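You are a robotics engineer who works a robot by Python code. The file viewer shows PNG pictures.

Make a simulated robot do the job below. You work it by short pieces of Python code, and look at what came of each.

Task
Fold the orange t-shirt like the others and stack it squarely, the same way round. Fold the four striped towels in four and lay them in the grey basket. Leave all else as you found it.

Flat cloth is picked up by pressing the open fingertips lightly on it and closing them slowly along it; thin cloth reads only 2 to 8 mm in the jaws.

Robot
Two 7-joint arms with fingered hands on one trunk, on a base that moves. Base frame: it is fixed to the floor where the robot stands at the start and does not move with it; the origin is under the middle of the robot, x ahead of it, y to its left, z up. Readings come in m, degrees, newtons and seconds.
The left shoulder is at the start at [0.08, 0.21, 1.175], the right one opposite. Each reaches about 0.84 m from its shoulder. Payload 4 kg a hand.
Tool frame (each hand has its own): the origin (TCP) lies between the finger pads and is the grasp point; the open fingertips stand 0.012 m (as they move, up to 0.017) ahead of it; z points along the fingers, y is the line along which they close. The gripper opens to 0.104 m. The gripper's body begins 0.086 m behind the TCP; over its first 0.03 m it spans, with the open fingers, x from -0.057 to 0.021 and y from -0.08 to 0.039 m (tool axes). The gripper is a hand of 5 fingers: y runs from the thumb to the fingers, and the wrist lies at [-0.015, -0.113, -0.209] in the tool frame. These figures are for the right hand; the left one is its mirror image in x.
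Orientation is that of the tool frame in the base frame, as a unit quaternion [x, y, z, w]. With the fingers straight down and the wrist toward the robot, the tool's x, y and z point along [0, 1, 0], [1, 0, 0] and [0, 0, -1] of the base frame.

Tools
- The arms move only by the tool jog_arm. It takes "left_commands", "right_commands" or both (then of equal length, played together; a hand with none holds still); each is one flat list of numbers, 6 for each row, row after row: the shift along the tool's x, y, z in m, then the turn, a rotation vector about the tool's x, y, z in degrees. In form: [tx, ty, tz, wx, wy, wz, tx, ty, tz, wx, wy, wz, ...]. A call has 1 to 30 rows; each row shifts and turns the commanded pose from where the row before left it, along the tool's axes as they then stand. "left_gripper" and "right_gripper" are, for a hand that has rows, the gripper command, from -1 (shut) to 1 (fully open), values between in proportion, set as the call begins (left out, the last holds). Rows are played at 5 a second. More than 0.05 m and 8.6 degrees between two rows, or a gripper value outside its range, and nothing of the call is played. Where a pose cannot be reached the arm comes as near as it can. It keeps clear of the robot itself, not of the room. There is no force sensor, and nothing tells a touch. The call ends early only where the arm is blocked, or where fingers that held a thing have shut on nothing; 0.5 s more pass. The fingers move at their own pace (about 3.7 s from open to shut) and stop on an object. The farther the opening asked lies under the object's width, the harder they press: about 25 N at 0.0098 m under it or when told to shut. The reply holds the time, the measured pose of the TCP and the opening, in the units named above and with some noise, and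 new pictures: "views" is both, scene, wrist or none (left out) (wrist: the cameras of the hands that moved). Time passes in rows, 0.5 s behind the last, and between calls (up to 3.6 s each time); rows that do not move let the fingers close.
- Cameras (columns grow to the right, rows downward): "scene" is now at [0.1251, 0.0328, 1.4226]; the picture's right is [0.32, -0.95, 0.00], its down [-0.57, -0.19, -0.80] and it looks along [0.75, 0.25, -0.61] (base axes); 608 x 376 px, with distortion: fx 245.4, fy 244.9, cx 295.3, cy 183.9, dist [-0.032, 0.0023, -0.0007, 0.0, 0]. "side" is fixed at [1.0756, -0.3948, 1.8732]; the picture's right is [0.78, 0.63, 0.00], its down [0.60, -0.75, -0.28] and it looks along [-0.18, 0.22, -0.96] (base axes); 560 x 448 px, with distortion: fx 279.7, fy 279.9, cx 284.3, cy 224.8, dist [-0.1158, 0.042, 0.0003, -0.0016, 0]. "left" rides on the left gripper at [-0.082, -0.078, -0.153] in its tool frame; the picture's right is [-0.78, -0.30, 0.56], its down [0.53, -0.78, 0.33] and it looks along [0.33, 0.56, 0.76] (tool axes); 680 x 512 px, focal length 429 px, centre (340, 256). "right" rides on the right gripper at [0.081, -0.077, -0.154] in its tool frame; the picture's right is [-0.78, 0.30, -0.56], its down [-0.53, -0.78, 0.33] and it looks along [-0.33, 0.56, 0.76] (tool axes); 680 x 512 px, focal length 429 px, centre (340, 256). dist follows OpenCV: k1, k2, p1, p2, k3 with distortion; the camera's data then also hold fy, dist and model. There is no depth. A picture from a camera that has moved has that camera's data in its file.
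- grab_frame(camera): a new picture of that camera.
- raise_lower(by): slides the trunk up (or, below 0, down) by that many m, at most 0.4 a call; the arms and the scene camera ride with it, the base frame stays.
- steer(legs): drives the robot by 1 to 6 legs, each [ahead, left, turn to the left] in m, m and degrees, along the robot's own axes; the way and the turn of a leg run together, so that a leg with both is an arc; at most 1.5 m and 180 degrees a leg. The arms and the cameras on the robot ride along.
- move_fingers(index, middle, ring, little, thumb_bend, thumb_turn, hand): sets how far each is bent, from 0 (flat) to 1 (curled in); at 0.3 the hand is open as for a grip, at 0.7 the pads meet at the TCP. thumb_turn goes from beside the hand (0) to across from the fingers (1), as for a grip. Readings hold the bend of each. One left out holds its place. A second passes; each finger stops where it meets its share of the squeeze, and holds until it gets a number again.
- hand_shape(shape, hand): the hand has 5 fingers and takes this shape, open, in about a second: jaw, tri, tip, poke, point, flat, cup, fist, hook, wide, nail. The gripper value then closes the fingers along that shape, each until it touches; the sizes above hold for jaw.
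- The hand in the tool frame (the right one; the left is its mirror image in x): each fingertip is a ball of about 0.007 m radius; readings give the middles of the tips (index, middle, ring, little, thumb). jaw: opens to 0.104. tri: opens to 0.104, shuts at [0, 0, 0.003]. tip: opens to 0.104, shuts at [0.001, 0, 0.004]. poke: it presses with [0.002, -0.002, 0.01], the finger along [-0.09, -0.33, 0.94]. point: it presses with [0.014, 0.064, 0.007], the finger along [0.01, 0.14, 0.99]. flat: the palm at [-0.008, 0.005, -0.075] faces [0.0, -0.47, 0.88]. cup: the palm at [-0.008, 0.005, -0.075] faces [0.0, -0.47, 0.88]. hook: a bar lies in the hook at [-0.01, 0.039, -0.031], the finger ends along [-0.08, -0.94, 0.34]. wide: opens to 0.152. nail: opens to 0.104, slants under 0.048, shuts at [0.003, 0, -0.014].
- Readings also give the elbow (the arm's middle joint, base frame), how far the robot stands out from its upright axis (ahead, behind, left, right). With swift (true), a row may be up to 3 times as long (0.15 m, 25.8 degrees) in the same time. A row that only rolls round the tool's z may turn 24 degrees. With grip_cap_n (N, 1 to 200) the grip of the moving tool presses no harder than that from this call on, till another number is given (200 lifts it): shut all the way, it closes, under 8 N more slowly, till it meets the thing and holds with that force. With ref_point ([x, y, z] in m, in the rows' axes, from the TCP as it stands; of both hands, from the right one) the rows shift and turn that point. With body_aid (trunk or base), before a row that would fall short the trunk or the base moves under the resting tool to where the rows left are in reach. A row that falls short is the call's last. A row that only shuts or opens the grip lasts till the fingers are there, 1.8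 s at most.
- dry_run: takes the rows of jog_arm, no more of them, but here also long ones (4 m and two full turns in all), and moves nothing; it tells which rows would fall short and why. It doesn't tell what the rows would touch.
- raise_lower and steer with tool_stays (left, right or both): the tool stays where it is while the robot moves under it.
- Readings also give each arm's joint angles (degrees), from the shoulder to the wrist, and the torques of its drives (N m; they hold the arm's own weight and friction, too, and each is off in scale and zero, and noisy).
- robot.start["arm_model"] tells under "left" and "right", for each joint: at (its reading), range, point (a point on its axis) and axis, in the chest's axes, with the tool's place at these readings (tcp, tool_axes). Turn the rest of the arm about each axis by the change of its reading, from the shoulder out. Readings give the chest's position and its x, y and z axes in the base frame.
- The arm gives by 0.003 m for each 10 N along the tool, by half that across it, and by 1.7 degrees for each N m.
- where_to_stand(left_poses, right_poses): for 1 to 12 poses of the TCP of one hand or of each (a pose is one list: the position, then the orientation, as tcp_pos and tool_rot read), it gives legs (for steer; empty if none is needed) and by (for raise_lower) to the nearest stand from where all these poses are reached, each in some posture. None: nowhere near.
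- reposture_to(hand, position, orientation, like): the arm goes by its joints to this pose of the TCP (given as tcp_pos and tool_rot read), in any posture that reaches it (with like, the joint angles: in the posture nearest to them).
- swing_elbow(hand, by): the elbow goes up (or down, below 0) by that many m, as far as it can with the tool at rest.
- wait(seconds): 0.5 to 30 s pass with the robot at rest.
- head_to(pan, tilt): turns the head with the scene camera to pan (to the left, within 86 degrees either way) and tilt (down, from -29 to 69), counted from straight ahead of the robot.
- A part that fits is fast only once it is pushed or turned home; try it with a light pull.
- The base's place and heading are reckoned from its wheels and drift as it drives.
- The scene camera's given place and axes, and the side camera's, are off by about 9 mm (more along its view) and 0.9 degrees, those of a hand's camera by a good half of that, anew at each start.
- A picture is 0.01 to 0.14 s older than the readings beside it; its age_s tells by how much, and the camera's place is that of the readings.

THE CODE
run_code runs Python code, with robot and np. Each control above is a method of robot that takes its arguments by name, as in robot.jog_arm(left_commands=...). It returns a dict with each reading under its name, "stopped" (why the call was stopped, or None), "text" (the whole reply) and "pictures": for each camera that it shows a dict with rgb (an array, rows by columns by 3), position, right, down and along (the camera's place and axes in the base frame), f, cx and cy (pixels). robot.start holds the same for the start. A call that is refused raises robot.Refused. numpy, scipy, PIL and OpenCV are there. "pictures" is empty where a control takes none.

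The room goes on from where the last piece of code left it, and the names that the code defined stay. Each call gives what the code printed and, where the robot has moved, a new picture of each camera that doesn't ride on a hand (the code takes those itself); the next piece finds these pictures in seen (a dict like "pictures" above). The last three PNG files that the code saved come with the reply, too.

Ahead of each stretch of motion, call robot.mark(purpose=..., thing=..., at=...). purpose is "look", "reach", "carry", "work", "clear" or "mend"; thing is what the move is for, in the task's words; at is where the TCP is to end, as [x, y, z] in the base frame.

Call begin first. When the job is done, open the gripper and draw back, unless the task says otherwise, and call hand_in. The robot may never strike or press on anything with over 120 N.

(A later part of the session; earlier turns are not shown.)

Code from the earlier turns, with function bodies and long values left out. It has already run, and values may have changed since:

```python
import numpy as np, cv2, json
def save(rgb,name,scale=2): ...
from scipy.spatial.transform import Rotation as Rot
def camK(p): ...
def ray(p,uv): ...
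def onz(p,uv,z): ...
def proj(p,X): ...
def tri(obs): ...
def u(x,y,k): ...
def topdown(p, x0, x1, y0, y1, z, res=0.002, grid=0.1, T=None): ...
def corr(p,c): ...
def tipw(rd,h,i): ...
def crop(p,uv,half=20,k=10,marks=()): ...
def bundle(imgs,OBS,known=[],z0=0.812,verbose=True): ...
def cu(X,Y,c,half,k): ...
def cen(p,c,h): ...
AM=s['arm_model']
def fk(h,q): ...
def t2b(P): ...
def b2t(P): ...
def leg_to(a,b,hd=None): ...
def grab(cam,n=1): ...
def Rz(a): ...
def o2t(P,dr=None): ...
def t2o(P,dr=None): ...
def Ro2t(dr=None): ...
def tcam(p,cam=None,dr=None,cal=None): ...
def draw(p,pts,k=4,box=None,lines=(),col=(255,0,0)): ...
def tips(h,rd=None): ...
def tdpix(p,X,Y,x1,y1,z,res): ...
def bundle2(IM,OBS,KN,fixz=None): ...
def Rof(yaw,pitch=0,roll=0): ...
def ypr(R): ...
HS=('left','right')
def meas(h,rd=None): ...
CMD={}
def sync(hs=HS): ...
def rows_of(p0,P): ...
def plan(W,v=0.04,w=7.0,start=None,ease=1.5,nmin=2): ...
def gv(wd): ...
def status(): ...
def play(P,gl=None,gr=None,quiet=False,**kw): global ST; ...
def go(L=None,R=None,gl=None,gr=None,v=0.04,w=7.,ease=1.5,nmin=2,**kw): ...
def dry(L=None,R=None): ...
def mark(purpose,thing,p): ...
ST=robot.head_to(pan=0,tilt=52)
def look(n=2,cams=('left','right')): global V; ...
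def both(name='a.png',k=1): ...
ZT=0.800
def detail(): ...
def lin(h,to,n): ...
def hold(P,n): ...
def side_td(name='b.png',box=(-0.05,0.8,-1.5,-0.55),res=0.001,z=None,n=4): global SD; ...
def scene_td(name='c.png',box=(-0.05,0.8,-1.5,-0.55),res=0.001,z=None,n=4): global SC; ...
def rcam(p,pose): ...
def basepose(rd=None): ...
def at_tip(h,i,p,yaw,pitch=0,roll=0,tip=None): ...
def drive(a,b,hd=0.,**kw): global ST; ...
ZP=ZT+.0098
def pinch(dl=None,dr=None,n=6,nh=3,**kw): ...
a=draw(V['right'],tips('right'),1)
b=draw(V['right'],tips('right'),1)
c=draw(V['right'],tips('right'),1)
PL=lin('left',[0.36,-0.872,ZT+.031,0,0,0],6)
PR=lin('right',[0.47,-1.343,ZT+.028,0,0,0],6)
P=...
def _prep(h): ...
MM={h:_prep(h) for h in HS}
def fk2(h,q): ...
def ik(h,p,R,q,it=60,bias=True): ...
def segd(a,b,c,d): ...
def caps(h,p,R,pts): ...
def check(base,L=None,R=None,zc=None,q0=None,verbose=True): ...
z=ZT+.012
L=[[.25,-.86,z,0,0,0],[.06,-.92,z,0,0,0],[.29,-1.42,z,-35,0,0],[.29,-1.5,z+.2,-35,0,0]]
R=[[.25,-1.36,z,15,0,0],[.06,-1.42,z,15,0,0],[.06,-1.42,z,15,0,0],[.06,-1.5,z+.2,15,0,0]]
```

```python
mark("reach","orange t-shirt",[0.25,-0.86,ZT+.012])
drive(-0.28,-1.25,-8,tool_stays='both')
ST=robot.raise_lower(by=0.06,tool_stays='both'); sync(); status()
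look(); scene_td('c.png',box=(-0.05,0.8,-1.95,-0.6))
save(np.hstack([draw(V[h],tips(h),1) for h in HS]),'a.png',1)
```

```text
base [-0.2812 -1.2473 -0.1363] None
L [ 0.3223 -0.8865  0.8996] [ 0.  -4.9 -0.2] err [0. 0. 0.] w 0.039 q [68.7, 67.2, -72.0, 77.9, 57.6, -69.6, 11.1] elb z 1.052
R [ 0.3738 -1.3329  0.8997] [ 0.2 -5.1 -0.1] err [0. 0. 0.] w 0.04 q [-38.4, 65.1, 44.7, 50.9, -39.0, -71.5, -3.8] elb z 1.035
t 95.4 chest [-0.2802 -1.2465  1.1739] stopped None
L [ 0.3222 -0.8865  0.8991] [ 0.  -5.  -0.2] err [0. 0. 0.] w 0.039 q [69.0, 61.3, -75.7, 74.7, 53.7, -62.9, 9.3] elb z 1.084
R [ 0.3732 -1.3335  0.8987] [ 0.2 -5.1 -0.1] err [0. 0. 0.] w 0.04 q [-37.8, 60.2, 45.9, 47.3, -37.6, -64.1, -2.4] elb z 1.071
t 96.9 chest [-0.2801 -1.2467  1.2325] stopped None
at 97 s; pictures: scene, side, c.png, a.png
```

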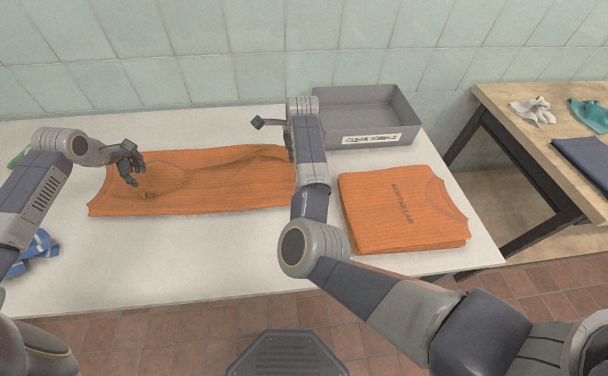

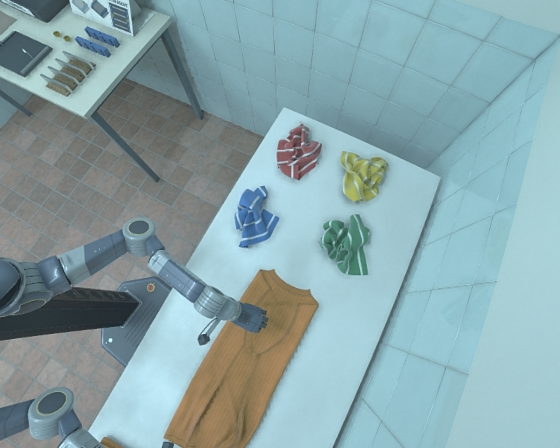

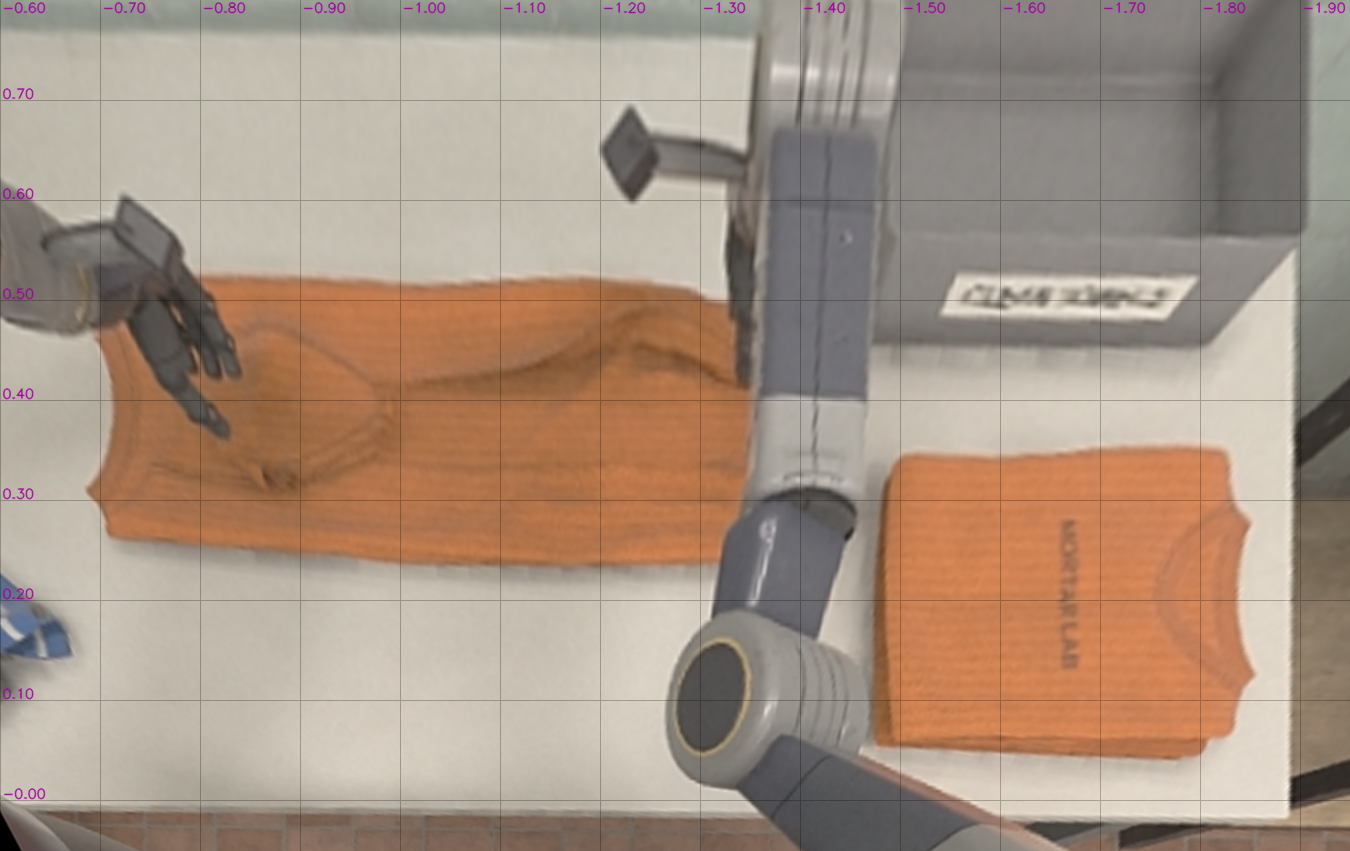

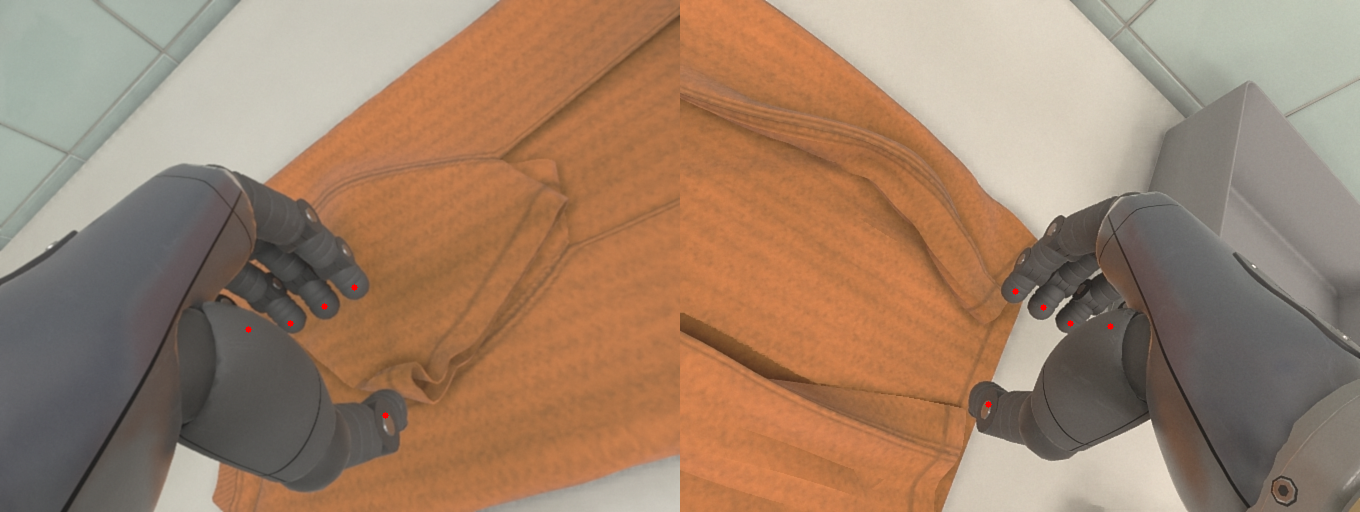

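```python
go(L=[[0.262,-0.855,ZT+.065,0,4,0],[0.257,-0.85,ZT+.045,0,4,0]],R=[[0.265,-1.352,ZT+.065,10,4,0],[0.252,-1.356,ZT+.045,12,4,0]],gl=.027,gr=.027,v=.022)
def handtd(name='b.png',z=None,half=.12,res=.0004):
    ims=[]
    for h in HS:
        c=CMD[h]; im=topdown(V[h],c[0]-half,c[0]+half,c[1]-half,c[1]+half,z or ZT+.005,res=res,grid=.05)
        for t in tips(h): cv2.circle(im,(int((c[1]+half-t[1])/res),int((c[0]+half-t[0])/res)),int(.007/res),(0,0,255),1,cv2.LINE_AA)
        ims.append(im)
    n=min(i.shape[0] for i in ims); save(np.hstack([i[:n] for i in ims]),name,1)
both(); handtd()
```

```text
L [ 0.257  -0.85    0.8454] [ 0.   3.9 -0.1] err [-0.   0.   0.4] w 0.027 q [91.4, 47.5, -83.9, 84.8, 48.6, -50.0, -2.2] elb z 1.029
R [ 0.2526 -1.3557  0.846 ] [11.8  4.2  0. ] err [0.6 0.3 1. ] w 0.0243 q [-57.1, 28.6, 54.5, 86.0, -9.8, -63.4, -20.5] elb z 0.965
t 99.3 chest [-0.2812 -1.2468  1.2334] stopped None
at 99 s; pictures: scene, side, a.png, b.png
```

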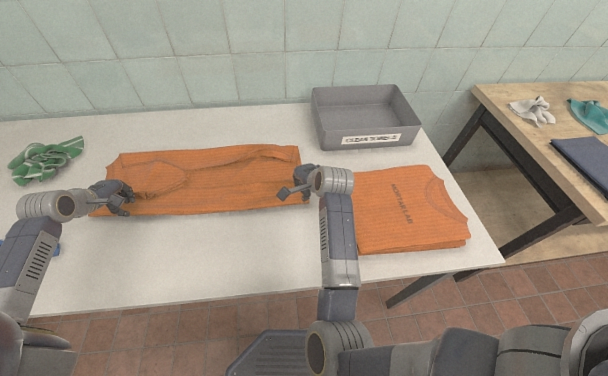

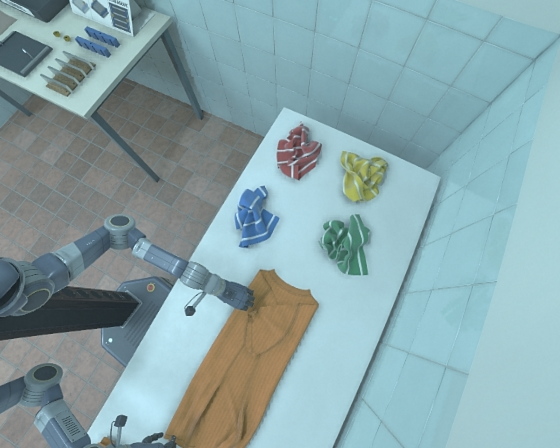

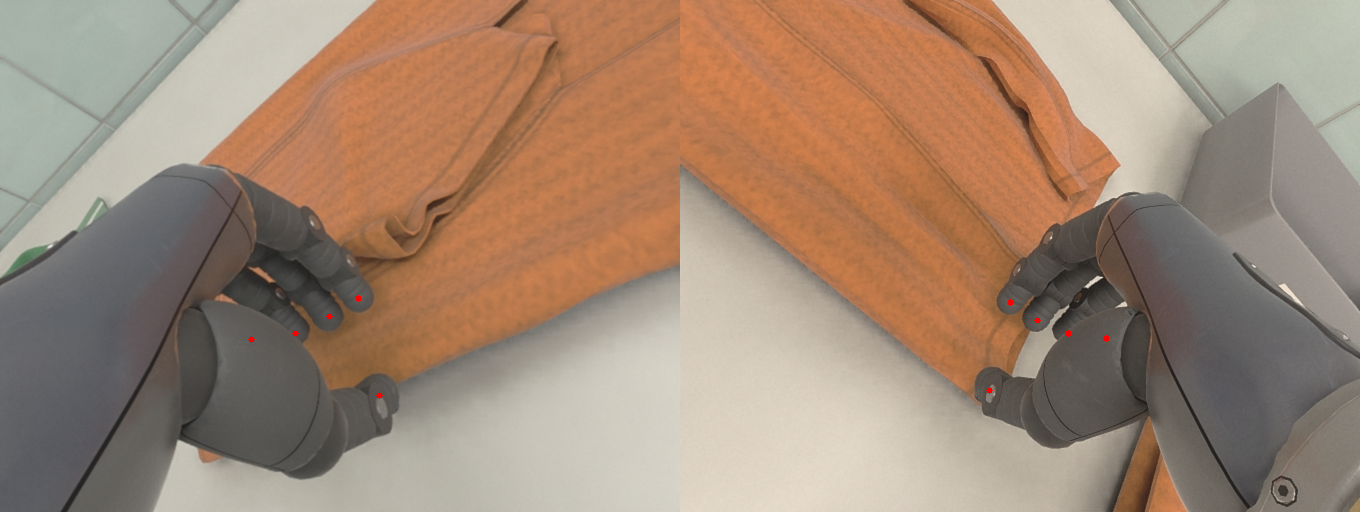

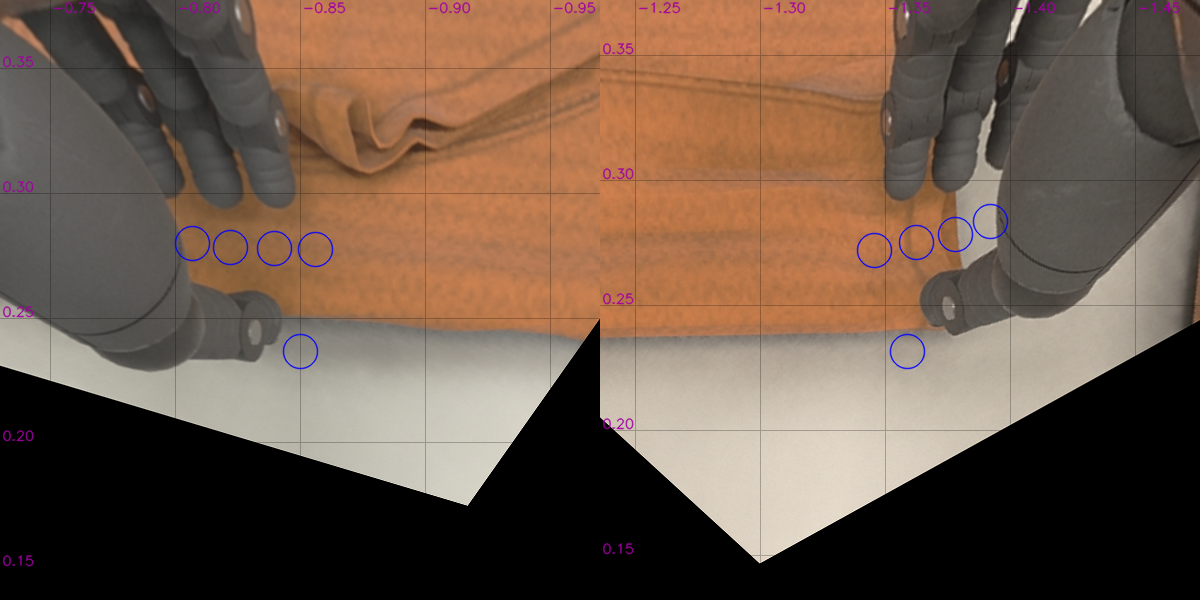

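```python
go(L=[[0.258,-0.85,ZT+.0115,0,5,0]],R=[[0.252,-1.355,ZT+.0115,10,5,0]],v=.008)
pinch(0.,0.,n=4)
both('b.png')
mark("carry","orange t-shirt",[0.065,-0.90,ZT+.02])
go(L=[[0.25,-0.851,ZT+.026,0,5,0],[0.22,-0.858,ZT+.032,0,5,0]],R=[[0.244,-1.357,ZT+.026,10,5,0],[0.214,-1.366,ZT+.032,10,5,0]],v=.01)
both(); scene_td('c.png',box=(-0.05,0.6,-1.9,-0.6))
```

```text
L [ 0.2576 -0.8505  0.8139] [ 0.1  4.9 -0. ] err [-0.4 -0.5  2.4] w 0.0272 q [91.8, 44.5, -86.1, 80.7, 47.6, -44.2, -4.7] elb z 1.02
R [ 0.2519 -1.3547  0.8147] [10.2  5.2  0.1] err [-0.1  0.3  3.2] w 0.025 q [-58.4, 25.4, 55.2, 82.2, -9.0, -56.1, -17.4] elb z 0.959
t 101.0 chest [-0.2825 -1.2471  1.2347] stopped None
L [ 0.2572 -0.8498  0.8146] [ 0.2  5.2 -0. ] err [-0.8  0.2  3.1] w 0.0 q [92.1, 44.4, -86.2, 80.9, 47.5, -44.0, -4.9] elb z 1.019
R [ 0.2522 -1.3546  0.8152] [10.2  5.2  0.1] err [0.2 0.4 3.7] w 0.0 q [-58.4, 25.5, 55.2, 82.2, -9.0, -56.1, -17.4] elb z 0.959
t 104.1 chest [-0.2828 -1.2471  1.2346] stopped None
L [ 0.2195 -0.8585  0.8323] [ 0.1  5.1 -0. ] err [-0.5 -0.5  0.3] w 0.0 q [102.6, 42.2, -90.2, 91.4, 45.5, -48.9, -4.9] elb z 1.012
R [ 0.2142 -1.3656  0.833 ] [10.3  5.   0. ] err [0.2 0.4 1. ] w 0.0 q [-64.0, 17.7, 55.9, 93.4, -5.8, -61.9, -13.3] elb z 0.945
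t 106.0 chest [-0.2814 -1.247   1.2345] stopped None
at 106 s; pictures: scene, side, b.png, a.png, c.png
```

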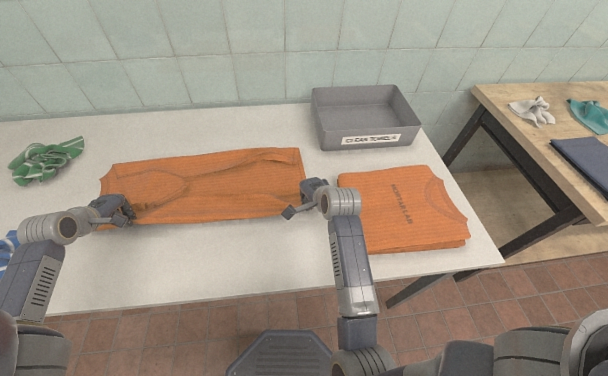

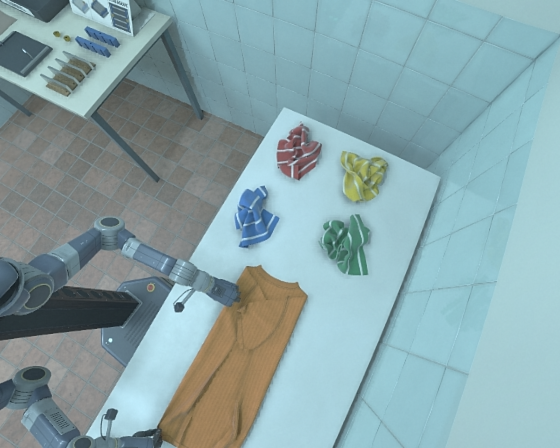

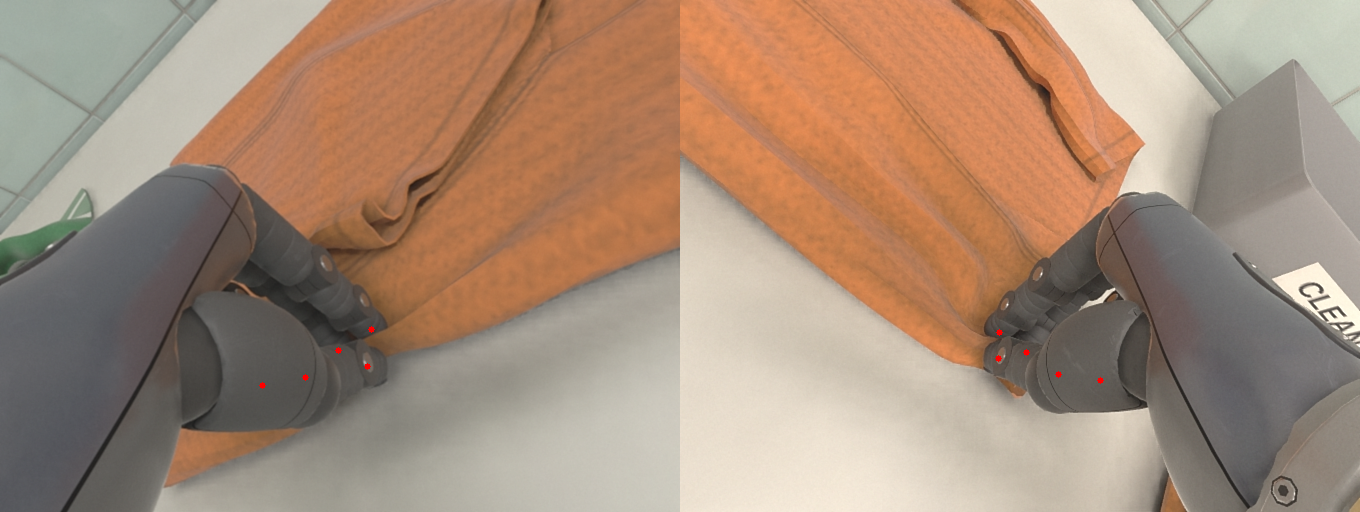

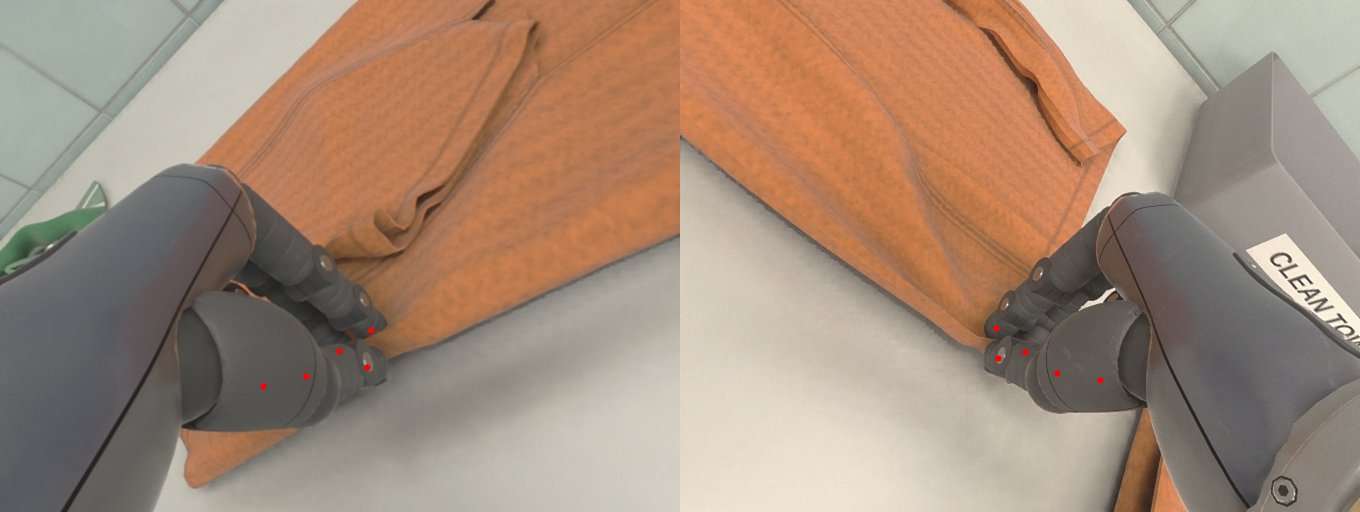

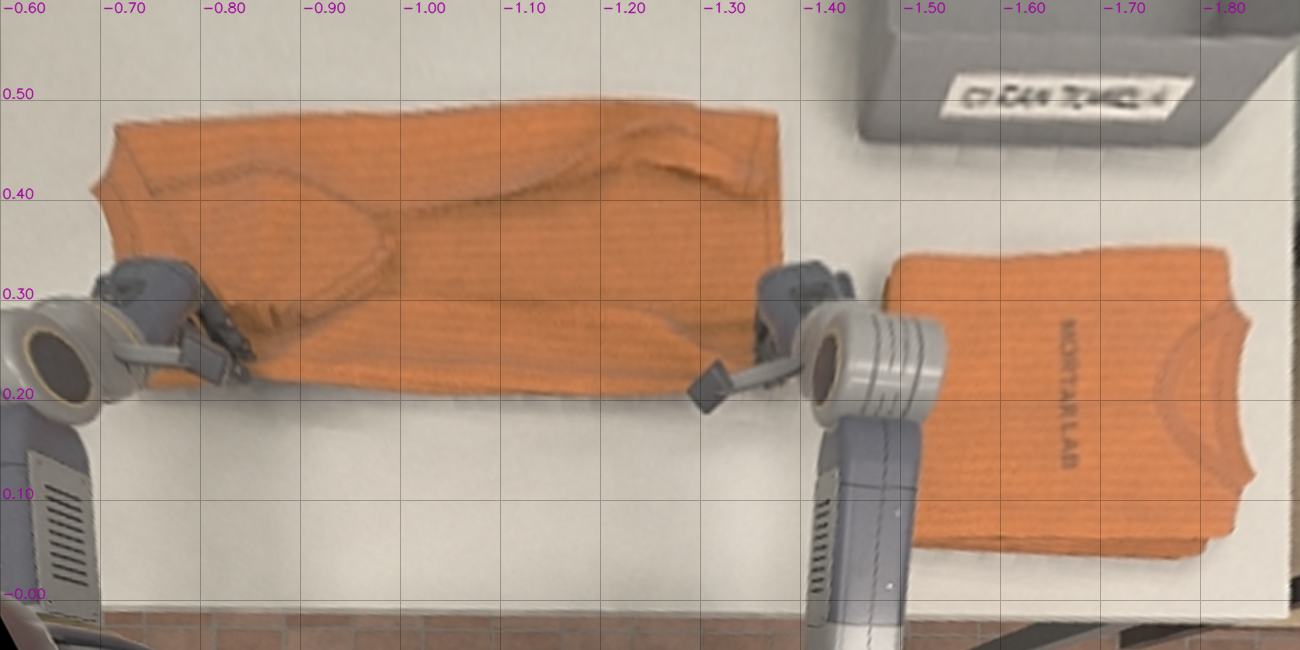

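```python
go(L=[[0.075,-0.88,ZT+.026,0,5,0]],R=[[0.055,-1.388,ZT+.026,10,5,0]],v=.018)
both(); scene_td('c.png',box=(-0.05,0.6,-1.9,-0.6)); side_td('b.png',box=(-0.05,0.6,-1.5,-0.6))
```

```text
L [ 0.0748 -0.8814  0.8272] [ 0.2  5.  -0. ] err [-0.2 -1.4  1.2] w 0.0 q [106.7, 88.4, -144.2, 112.2, -18.6, -18.4, 99.6] elb z 1.242
R [ 0.0548 -1.388   0.8267] [10.4  5.1 -0. ] err [-0.2  0.   0.7] w 0.0 q [-74.3, -29.4, 34.6, 119.9, -4.7, -57.6, 32.0] elb z 0.981
t 109.1 chest [-0.2825 -1.2475  1.234 ] stopped None
at 109 s; pictures: scene, side, a.png, c.png, b.png
```

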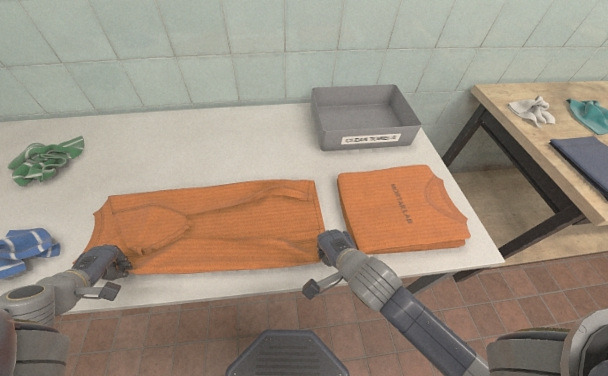

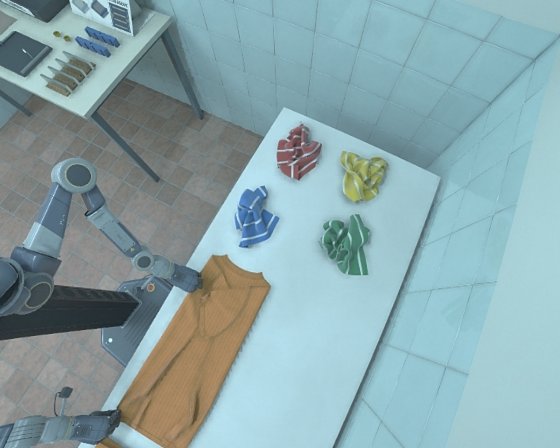

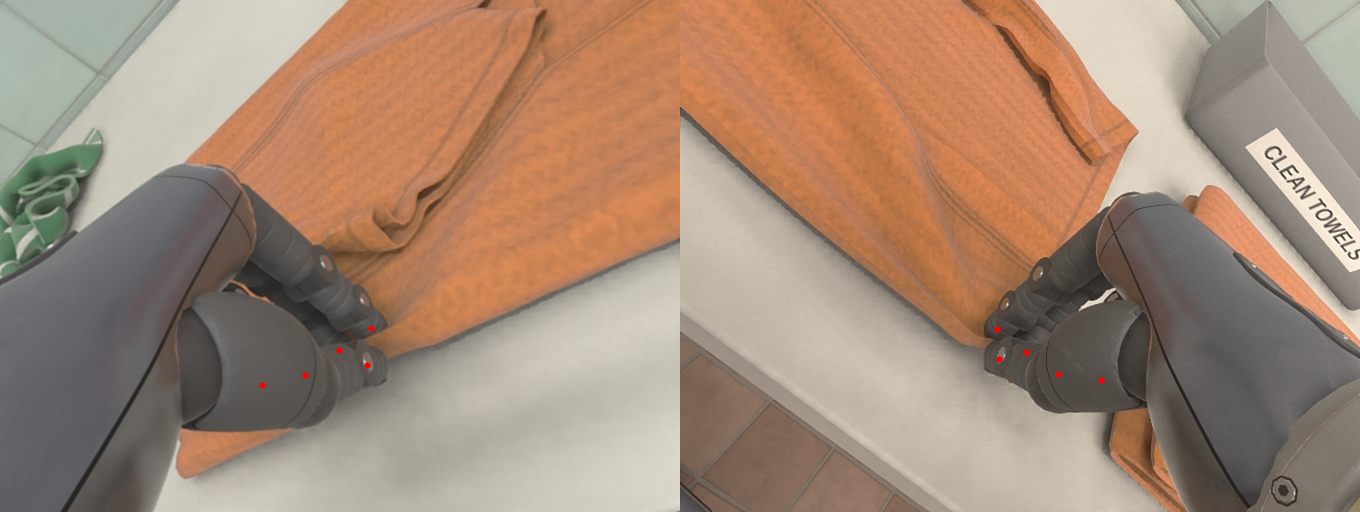

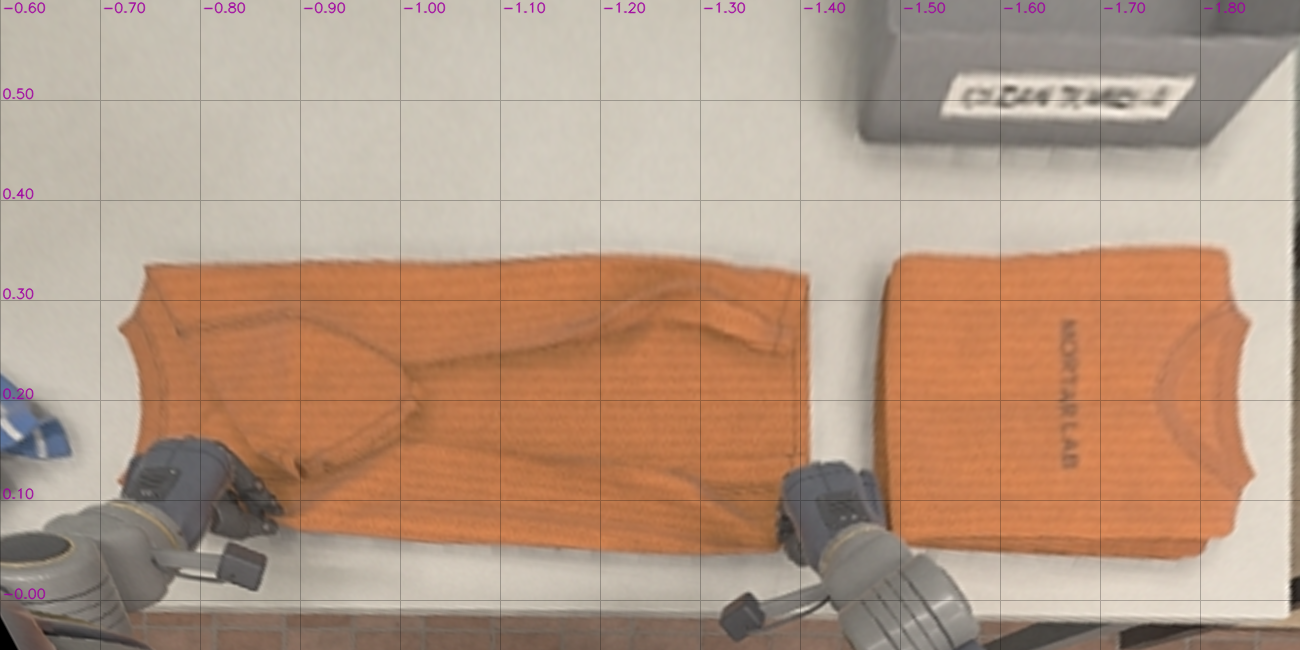

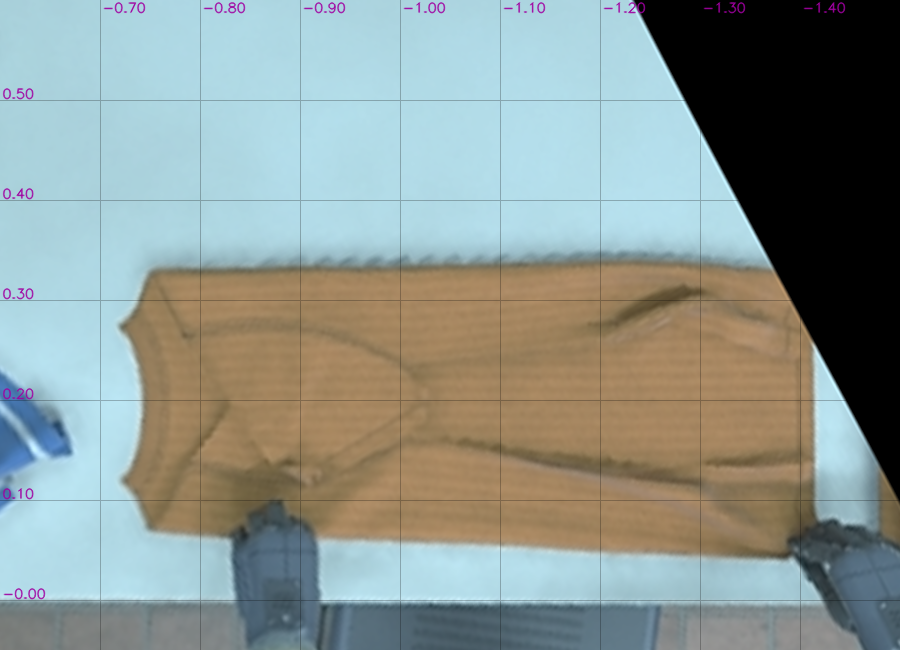

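```python
W=[[0.085,-0.885,ZT+.06,0,4,0],[0.18,-1.05,ZT+.11,-12,2,0],[0.30,-1.34,ZT+.085,-24,-2,0],[0.318,-1.381,ZT+.05,-25,-2,0]]
r=dry(L=W+[[0.318,-1.381,ZT+.011,-25,-2,0]])
check(basepose()*[1,1,57.3],W,[CMD['right']]*4)
if 'every row is in reach' in r['text']:
    mark("reach","orange t-shirt",[0.318,-1.381,ZT+.011])
    PL=hold(lin('left',[0.075,-0.88,ZT+.021,0,5,0],2),3)
    P=plan({'left':W},v=[.02,.04,.04,.02],start={'left':PL[-1]})
    play({'left':np.vstack([PL,P['left']])},gl=.029)
    both(); handtd()
```

```text
every row is in reach
left fingertips at the last pose, as now bent (base frame): [[1.103, -0.985, 0.806], [1.106, -0.969, 0.807], [1.106, -0.951, 0.811], [1.111, -0.938, 0.823], [1.091, -0.975, 0.807]]
0 l err 0.010 lim j1   0 d 0.28 elbz 1.26 body 0.19 | r err 0.000 lim j4  28 d 0.27 elbz 0.96 body 0.19 | gap 0.300
1 l err 0.000 lim j1  22 d 0.27 elbz 1.09 body 0.20 | r err 0.000 lim j4  28 d 0.27 elbz 0.96 body 0.19 | gap 0.214
2 l err 0.000 lim j6  44 d 0.47 elbz 1.01 body 0.37 | r err 0.000 lim j4  28 d 0.27 elbz 0.96 body 0.19 | gap 0.136
3 l err 0.000 lim j6  52 d 0.52 elbz 1.01 body 0.40 | r err 0.000 lim j4  28 d 0.27 elbz 0.96 body 0.19 | gap 0.116
L [ 0.3178 -1.3814  0.8499] [-24.9  -2.2   0.3] err [-0.2 -0.4 -0.1] w 0.0288 q [-1.8, 84.1, -121.1, 54.7, 69.1, -37.9, 60.8] elb z 1.213
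R [ 0.0551 -1.3895  0.8267] [9.9 5.1 0.1] err [ 0.1 -1.5  0.7] w 0.0 q [-74.0, -29.3, 34.2, 120.3, -5.3, -58.2, 32.6] elb z 0.98
t 115.1 chest [-0.281  -1.2494  1.2331] stopped None
at 115 s; pictures: scene, side, a.png, b.png
```

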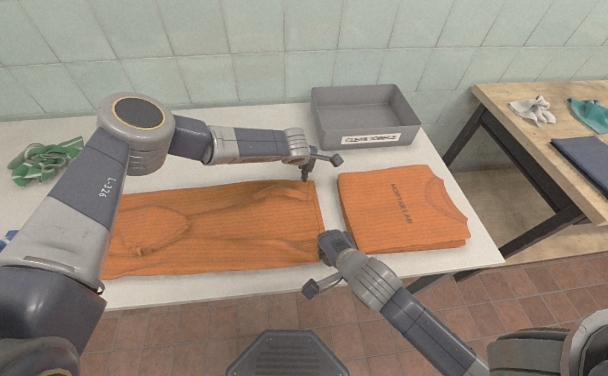

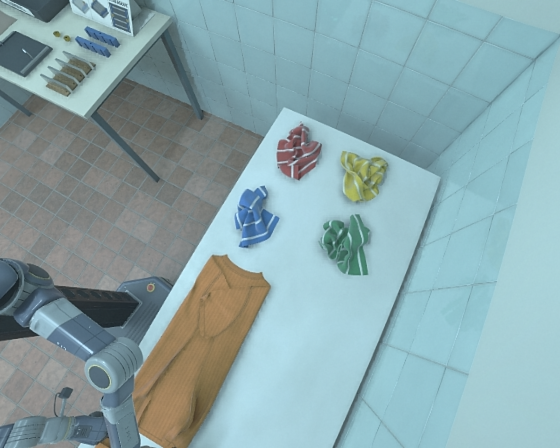

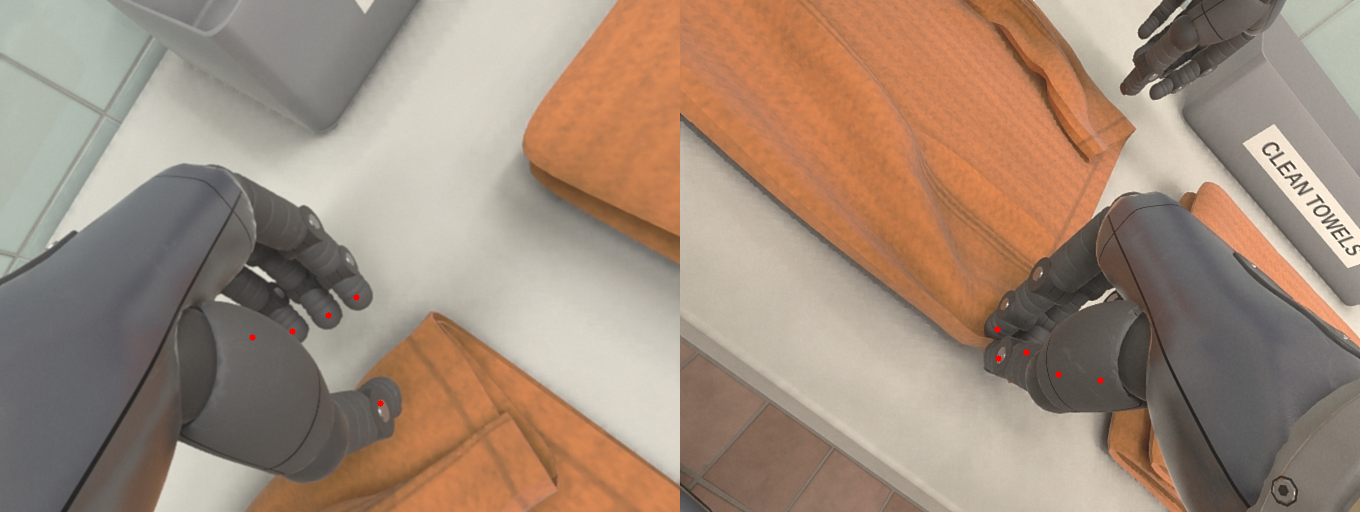

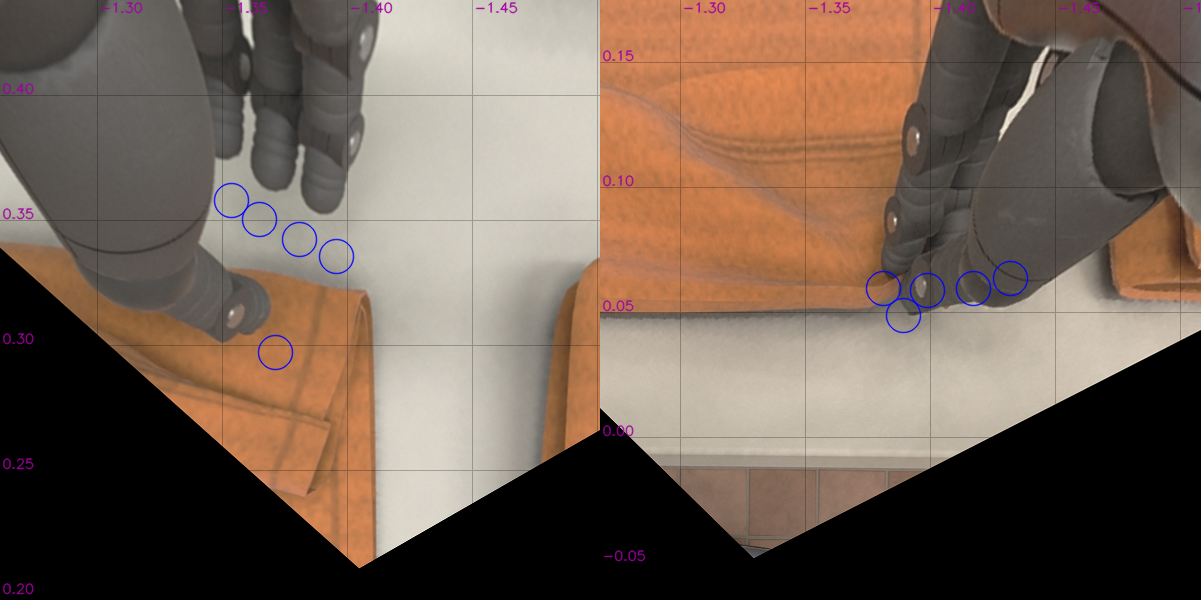

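```python
go(L=[[0.317,-1.383,ZT+.011,-22,-2,0]],v=.008)
pinch(-.004,None,n=4)
both('b.png')
mark("carry","orange t-shirt",[0.318,-1.775,ZT+.065])
go(L=[[0.314,-1.384,ZT+.05,-22,-2,0],[0.315,-1.40,ZT+.11,-22,-2,0]],R=[[0.055,-1.39,ZT+.055,10,5,0],[0.055,-1.405,ZT+.11,10,5,0]],v=.016)
both(); side_td('c.png',box=(-0.05,0.6,-1.5,-0.6))
```

```text
L [ 0.3174 -1.3837  0.8139] [-22.1  -2.1  -0. ] err [ 0.4 -0.7  2.9] w 0.029 q [-4.8, 79.2, -122.7, 49.1, 66.3, -35.8, 65.3] elb z 1.189
R [ 0.0549 -1.3893  0.8271] [9.9 5.1 0.1] err [-0.1 -1.3  1.1] w 0.0 q [-74.0, -29.3, 34.2, 120.0, -5.3, -57.9, 32.6] elb z 0.981
t 117.1 chest [-0.2818 -1.2491  1.2346] stopped None
L [ 0.3134 -1.383   0.814 ] [-22.1  -2.   -0.1] err [ 0.1 -1.5  3. ] w 0.0 q [-4.5, 79.5, -122.9, 50.4, 65.1, -36.0, 66.9] elb z 1.19
R [ 0.0546 -1.3894  0.8269] [9.9 5.1 0.1] err [-0.4 -1.4  0.9] w 0.0 q [-74.0, -29.3, 34.2, 120.0, -5.3, -57.9, 32.6] elb z 0.981
t 119.3 chest [-0.2822 -1.2491  1.2344] stopped None
L [ 0.3151 -1.4007  0.9104] [-22.1  -2.   -0.1] err [ 0.1 -0.7  0.4] w 0.0 q [-2.9, 90.5, -117.5, 57.8, 72.4, -45.2, 62.3] elb z 1.246
R [ 0.055  -1.4062  0.9106] [9.9 5.1 0.1] err [ 0.  -1.2  0.6] w 0.0 q [-76.0, -24.0, 48.0, 133.0, 4.7, -75.5, 20.2] elb z 0.965
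t 122.2 chest [-0.281  -1.2493  1.2339] stopped None
at 122 s; pictures: scene, side, b.png, a.png, c.png
```

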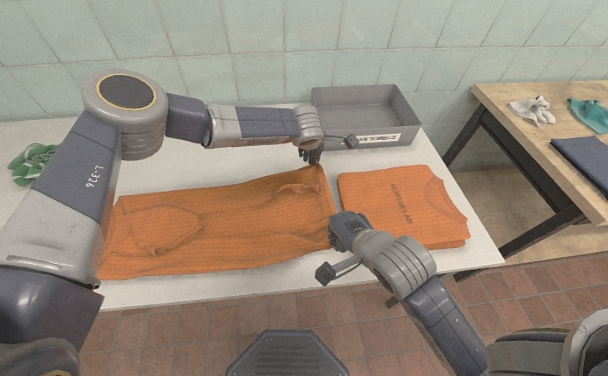

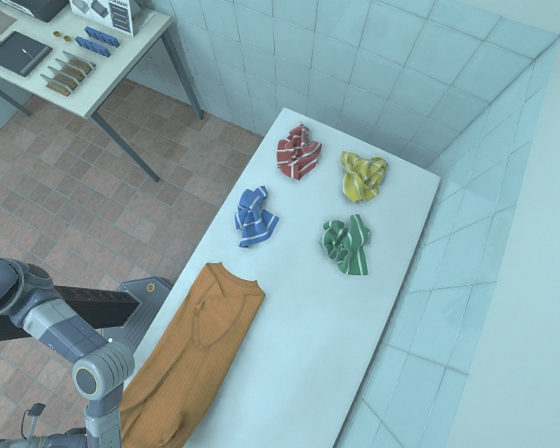

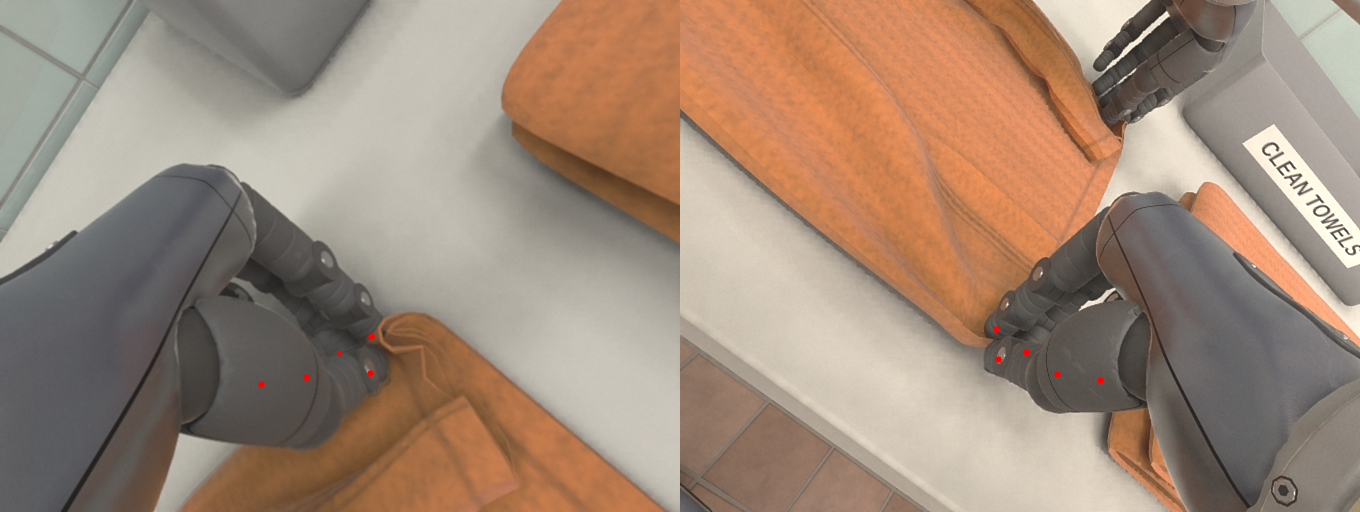

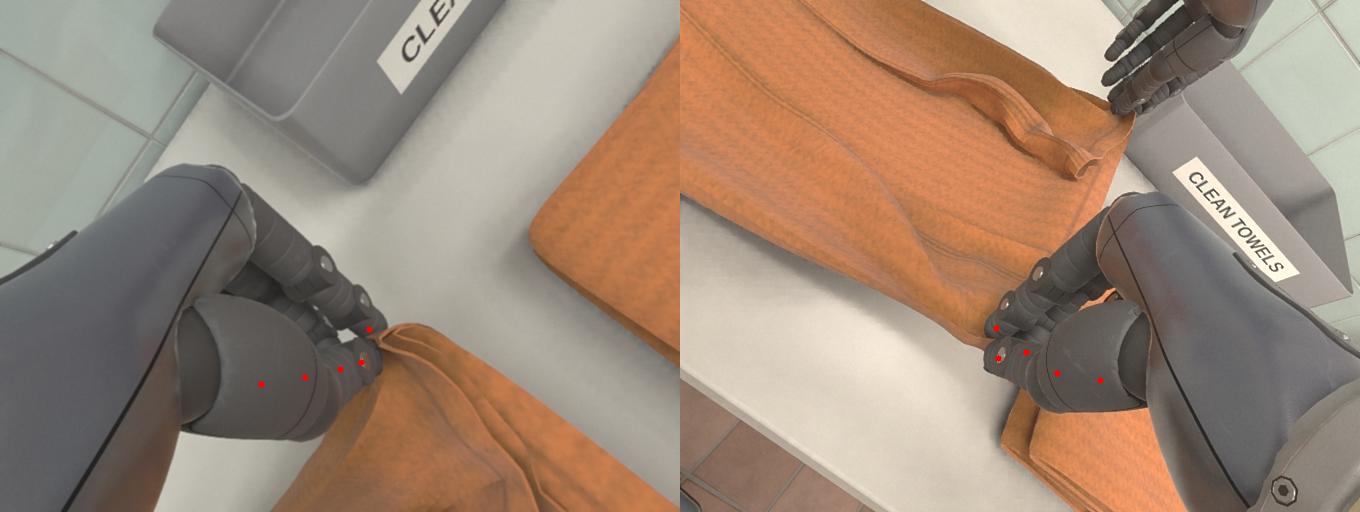

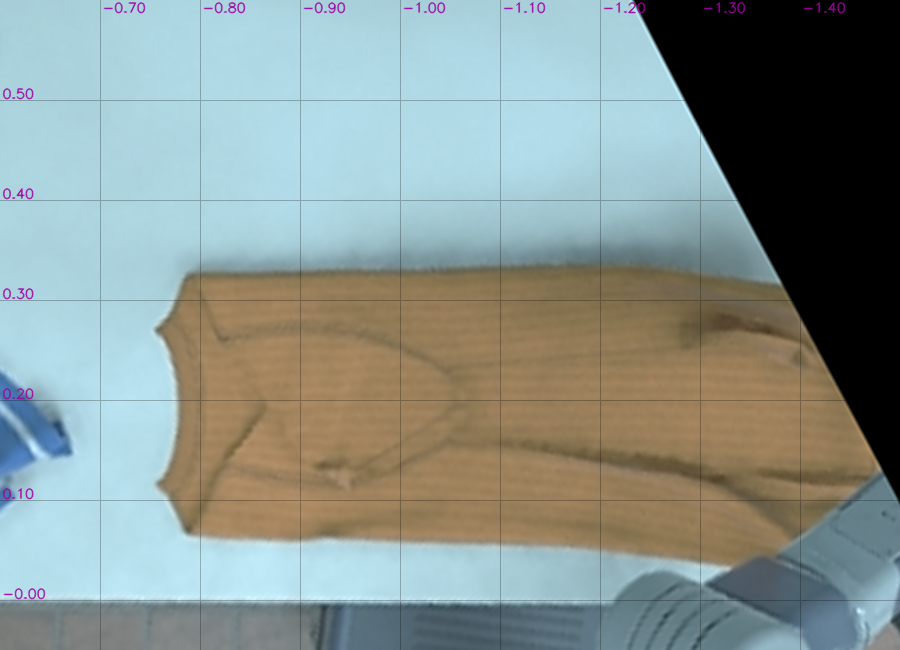

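```python
WL=[[0.317,-1.42,ZT+.20,-22,-2,0]];WR=[[0.055,-1.425,ZT+.20,10,5,0]]
r=dry(L=WL,R=WR)
assert 'every row is in reach' in r['text']
go(L=WL,R=WR,v=.022)
bp=basepose()
drive(bp[0],bp[1]-0.29,np.degrees(bp[2]))
both(); scene_td('c.png',box=(-0.05,0.6,-1.95,-0.9))
```

```text
every row is in reach
left fingertips at the last pose, as now bent (base frame): [[1.111, -1.024, 0.995], [1.103, -1.005, 0.999], [1.111, -0.989, 1.0], [1.116, -0.976, 1.012], [1.1, -1.015, 0.998]]
right fingertips at the last pose, as now bent (base frame): [[0.854, -1.066, 0.996], [0.857, -1.083, 0.998], [0.861, -1.1, 1.0], [0.868, -1.114, 1.013], [0.845, -1.076, 0.996]]
L [ 0.3162 -1.4204  0.9997] [-22.1  -2.   -0.1] err [-0.8 -0.4 -0.3] w 0.0 q [-4.1, 98.7, -111.2, 57.4, 80.1, -53.9, 55.8] elb z 1.287
R [ 0.0546 -1.4257  1.0003] [ 9.8  5.  -0. ] err [-0.4 -0.7  0.3] w 0.0 q [-72.6, 17.1, 67.6, 141.3, -4.4, -106.7, -20.3] elb z 0.945
t 124.6 chest [-0.2808 -1.249   1.2336] stopped None
base [-0.2794 -1.531  -0.1398] None
L [ 0.3165 -1.7055  0.9996] [-22.3  -2.   -0.1] err [0. 0. 0.] w 0.0 q [-4.2, 98.7, -111.3, 57.4, 80.1, -53.9, 55.8] elb z 1.286
R [ 0.0556 -1.7102  1.0002] [ 9.7  5.  -0. ] err [0. 0. 0.] w 0.0 q [-72.5, 17.2, 67.6, 141.2, -4.4, -106.6, -20.3] elb z 0.945
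t 127.3 chest [-0.28   -1.5327  1.2336] stopped None
at 128 s; pictures: scene, side, a.png, c.png
```

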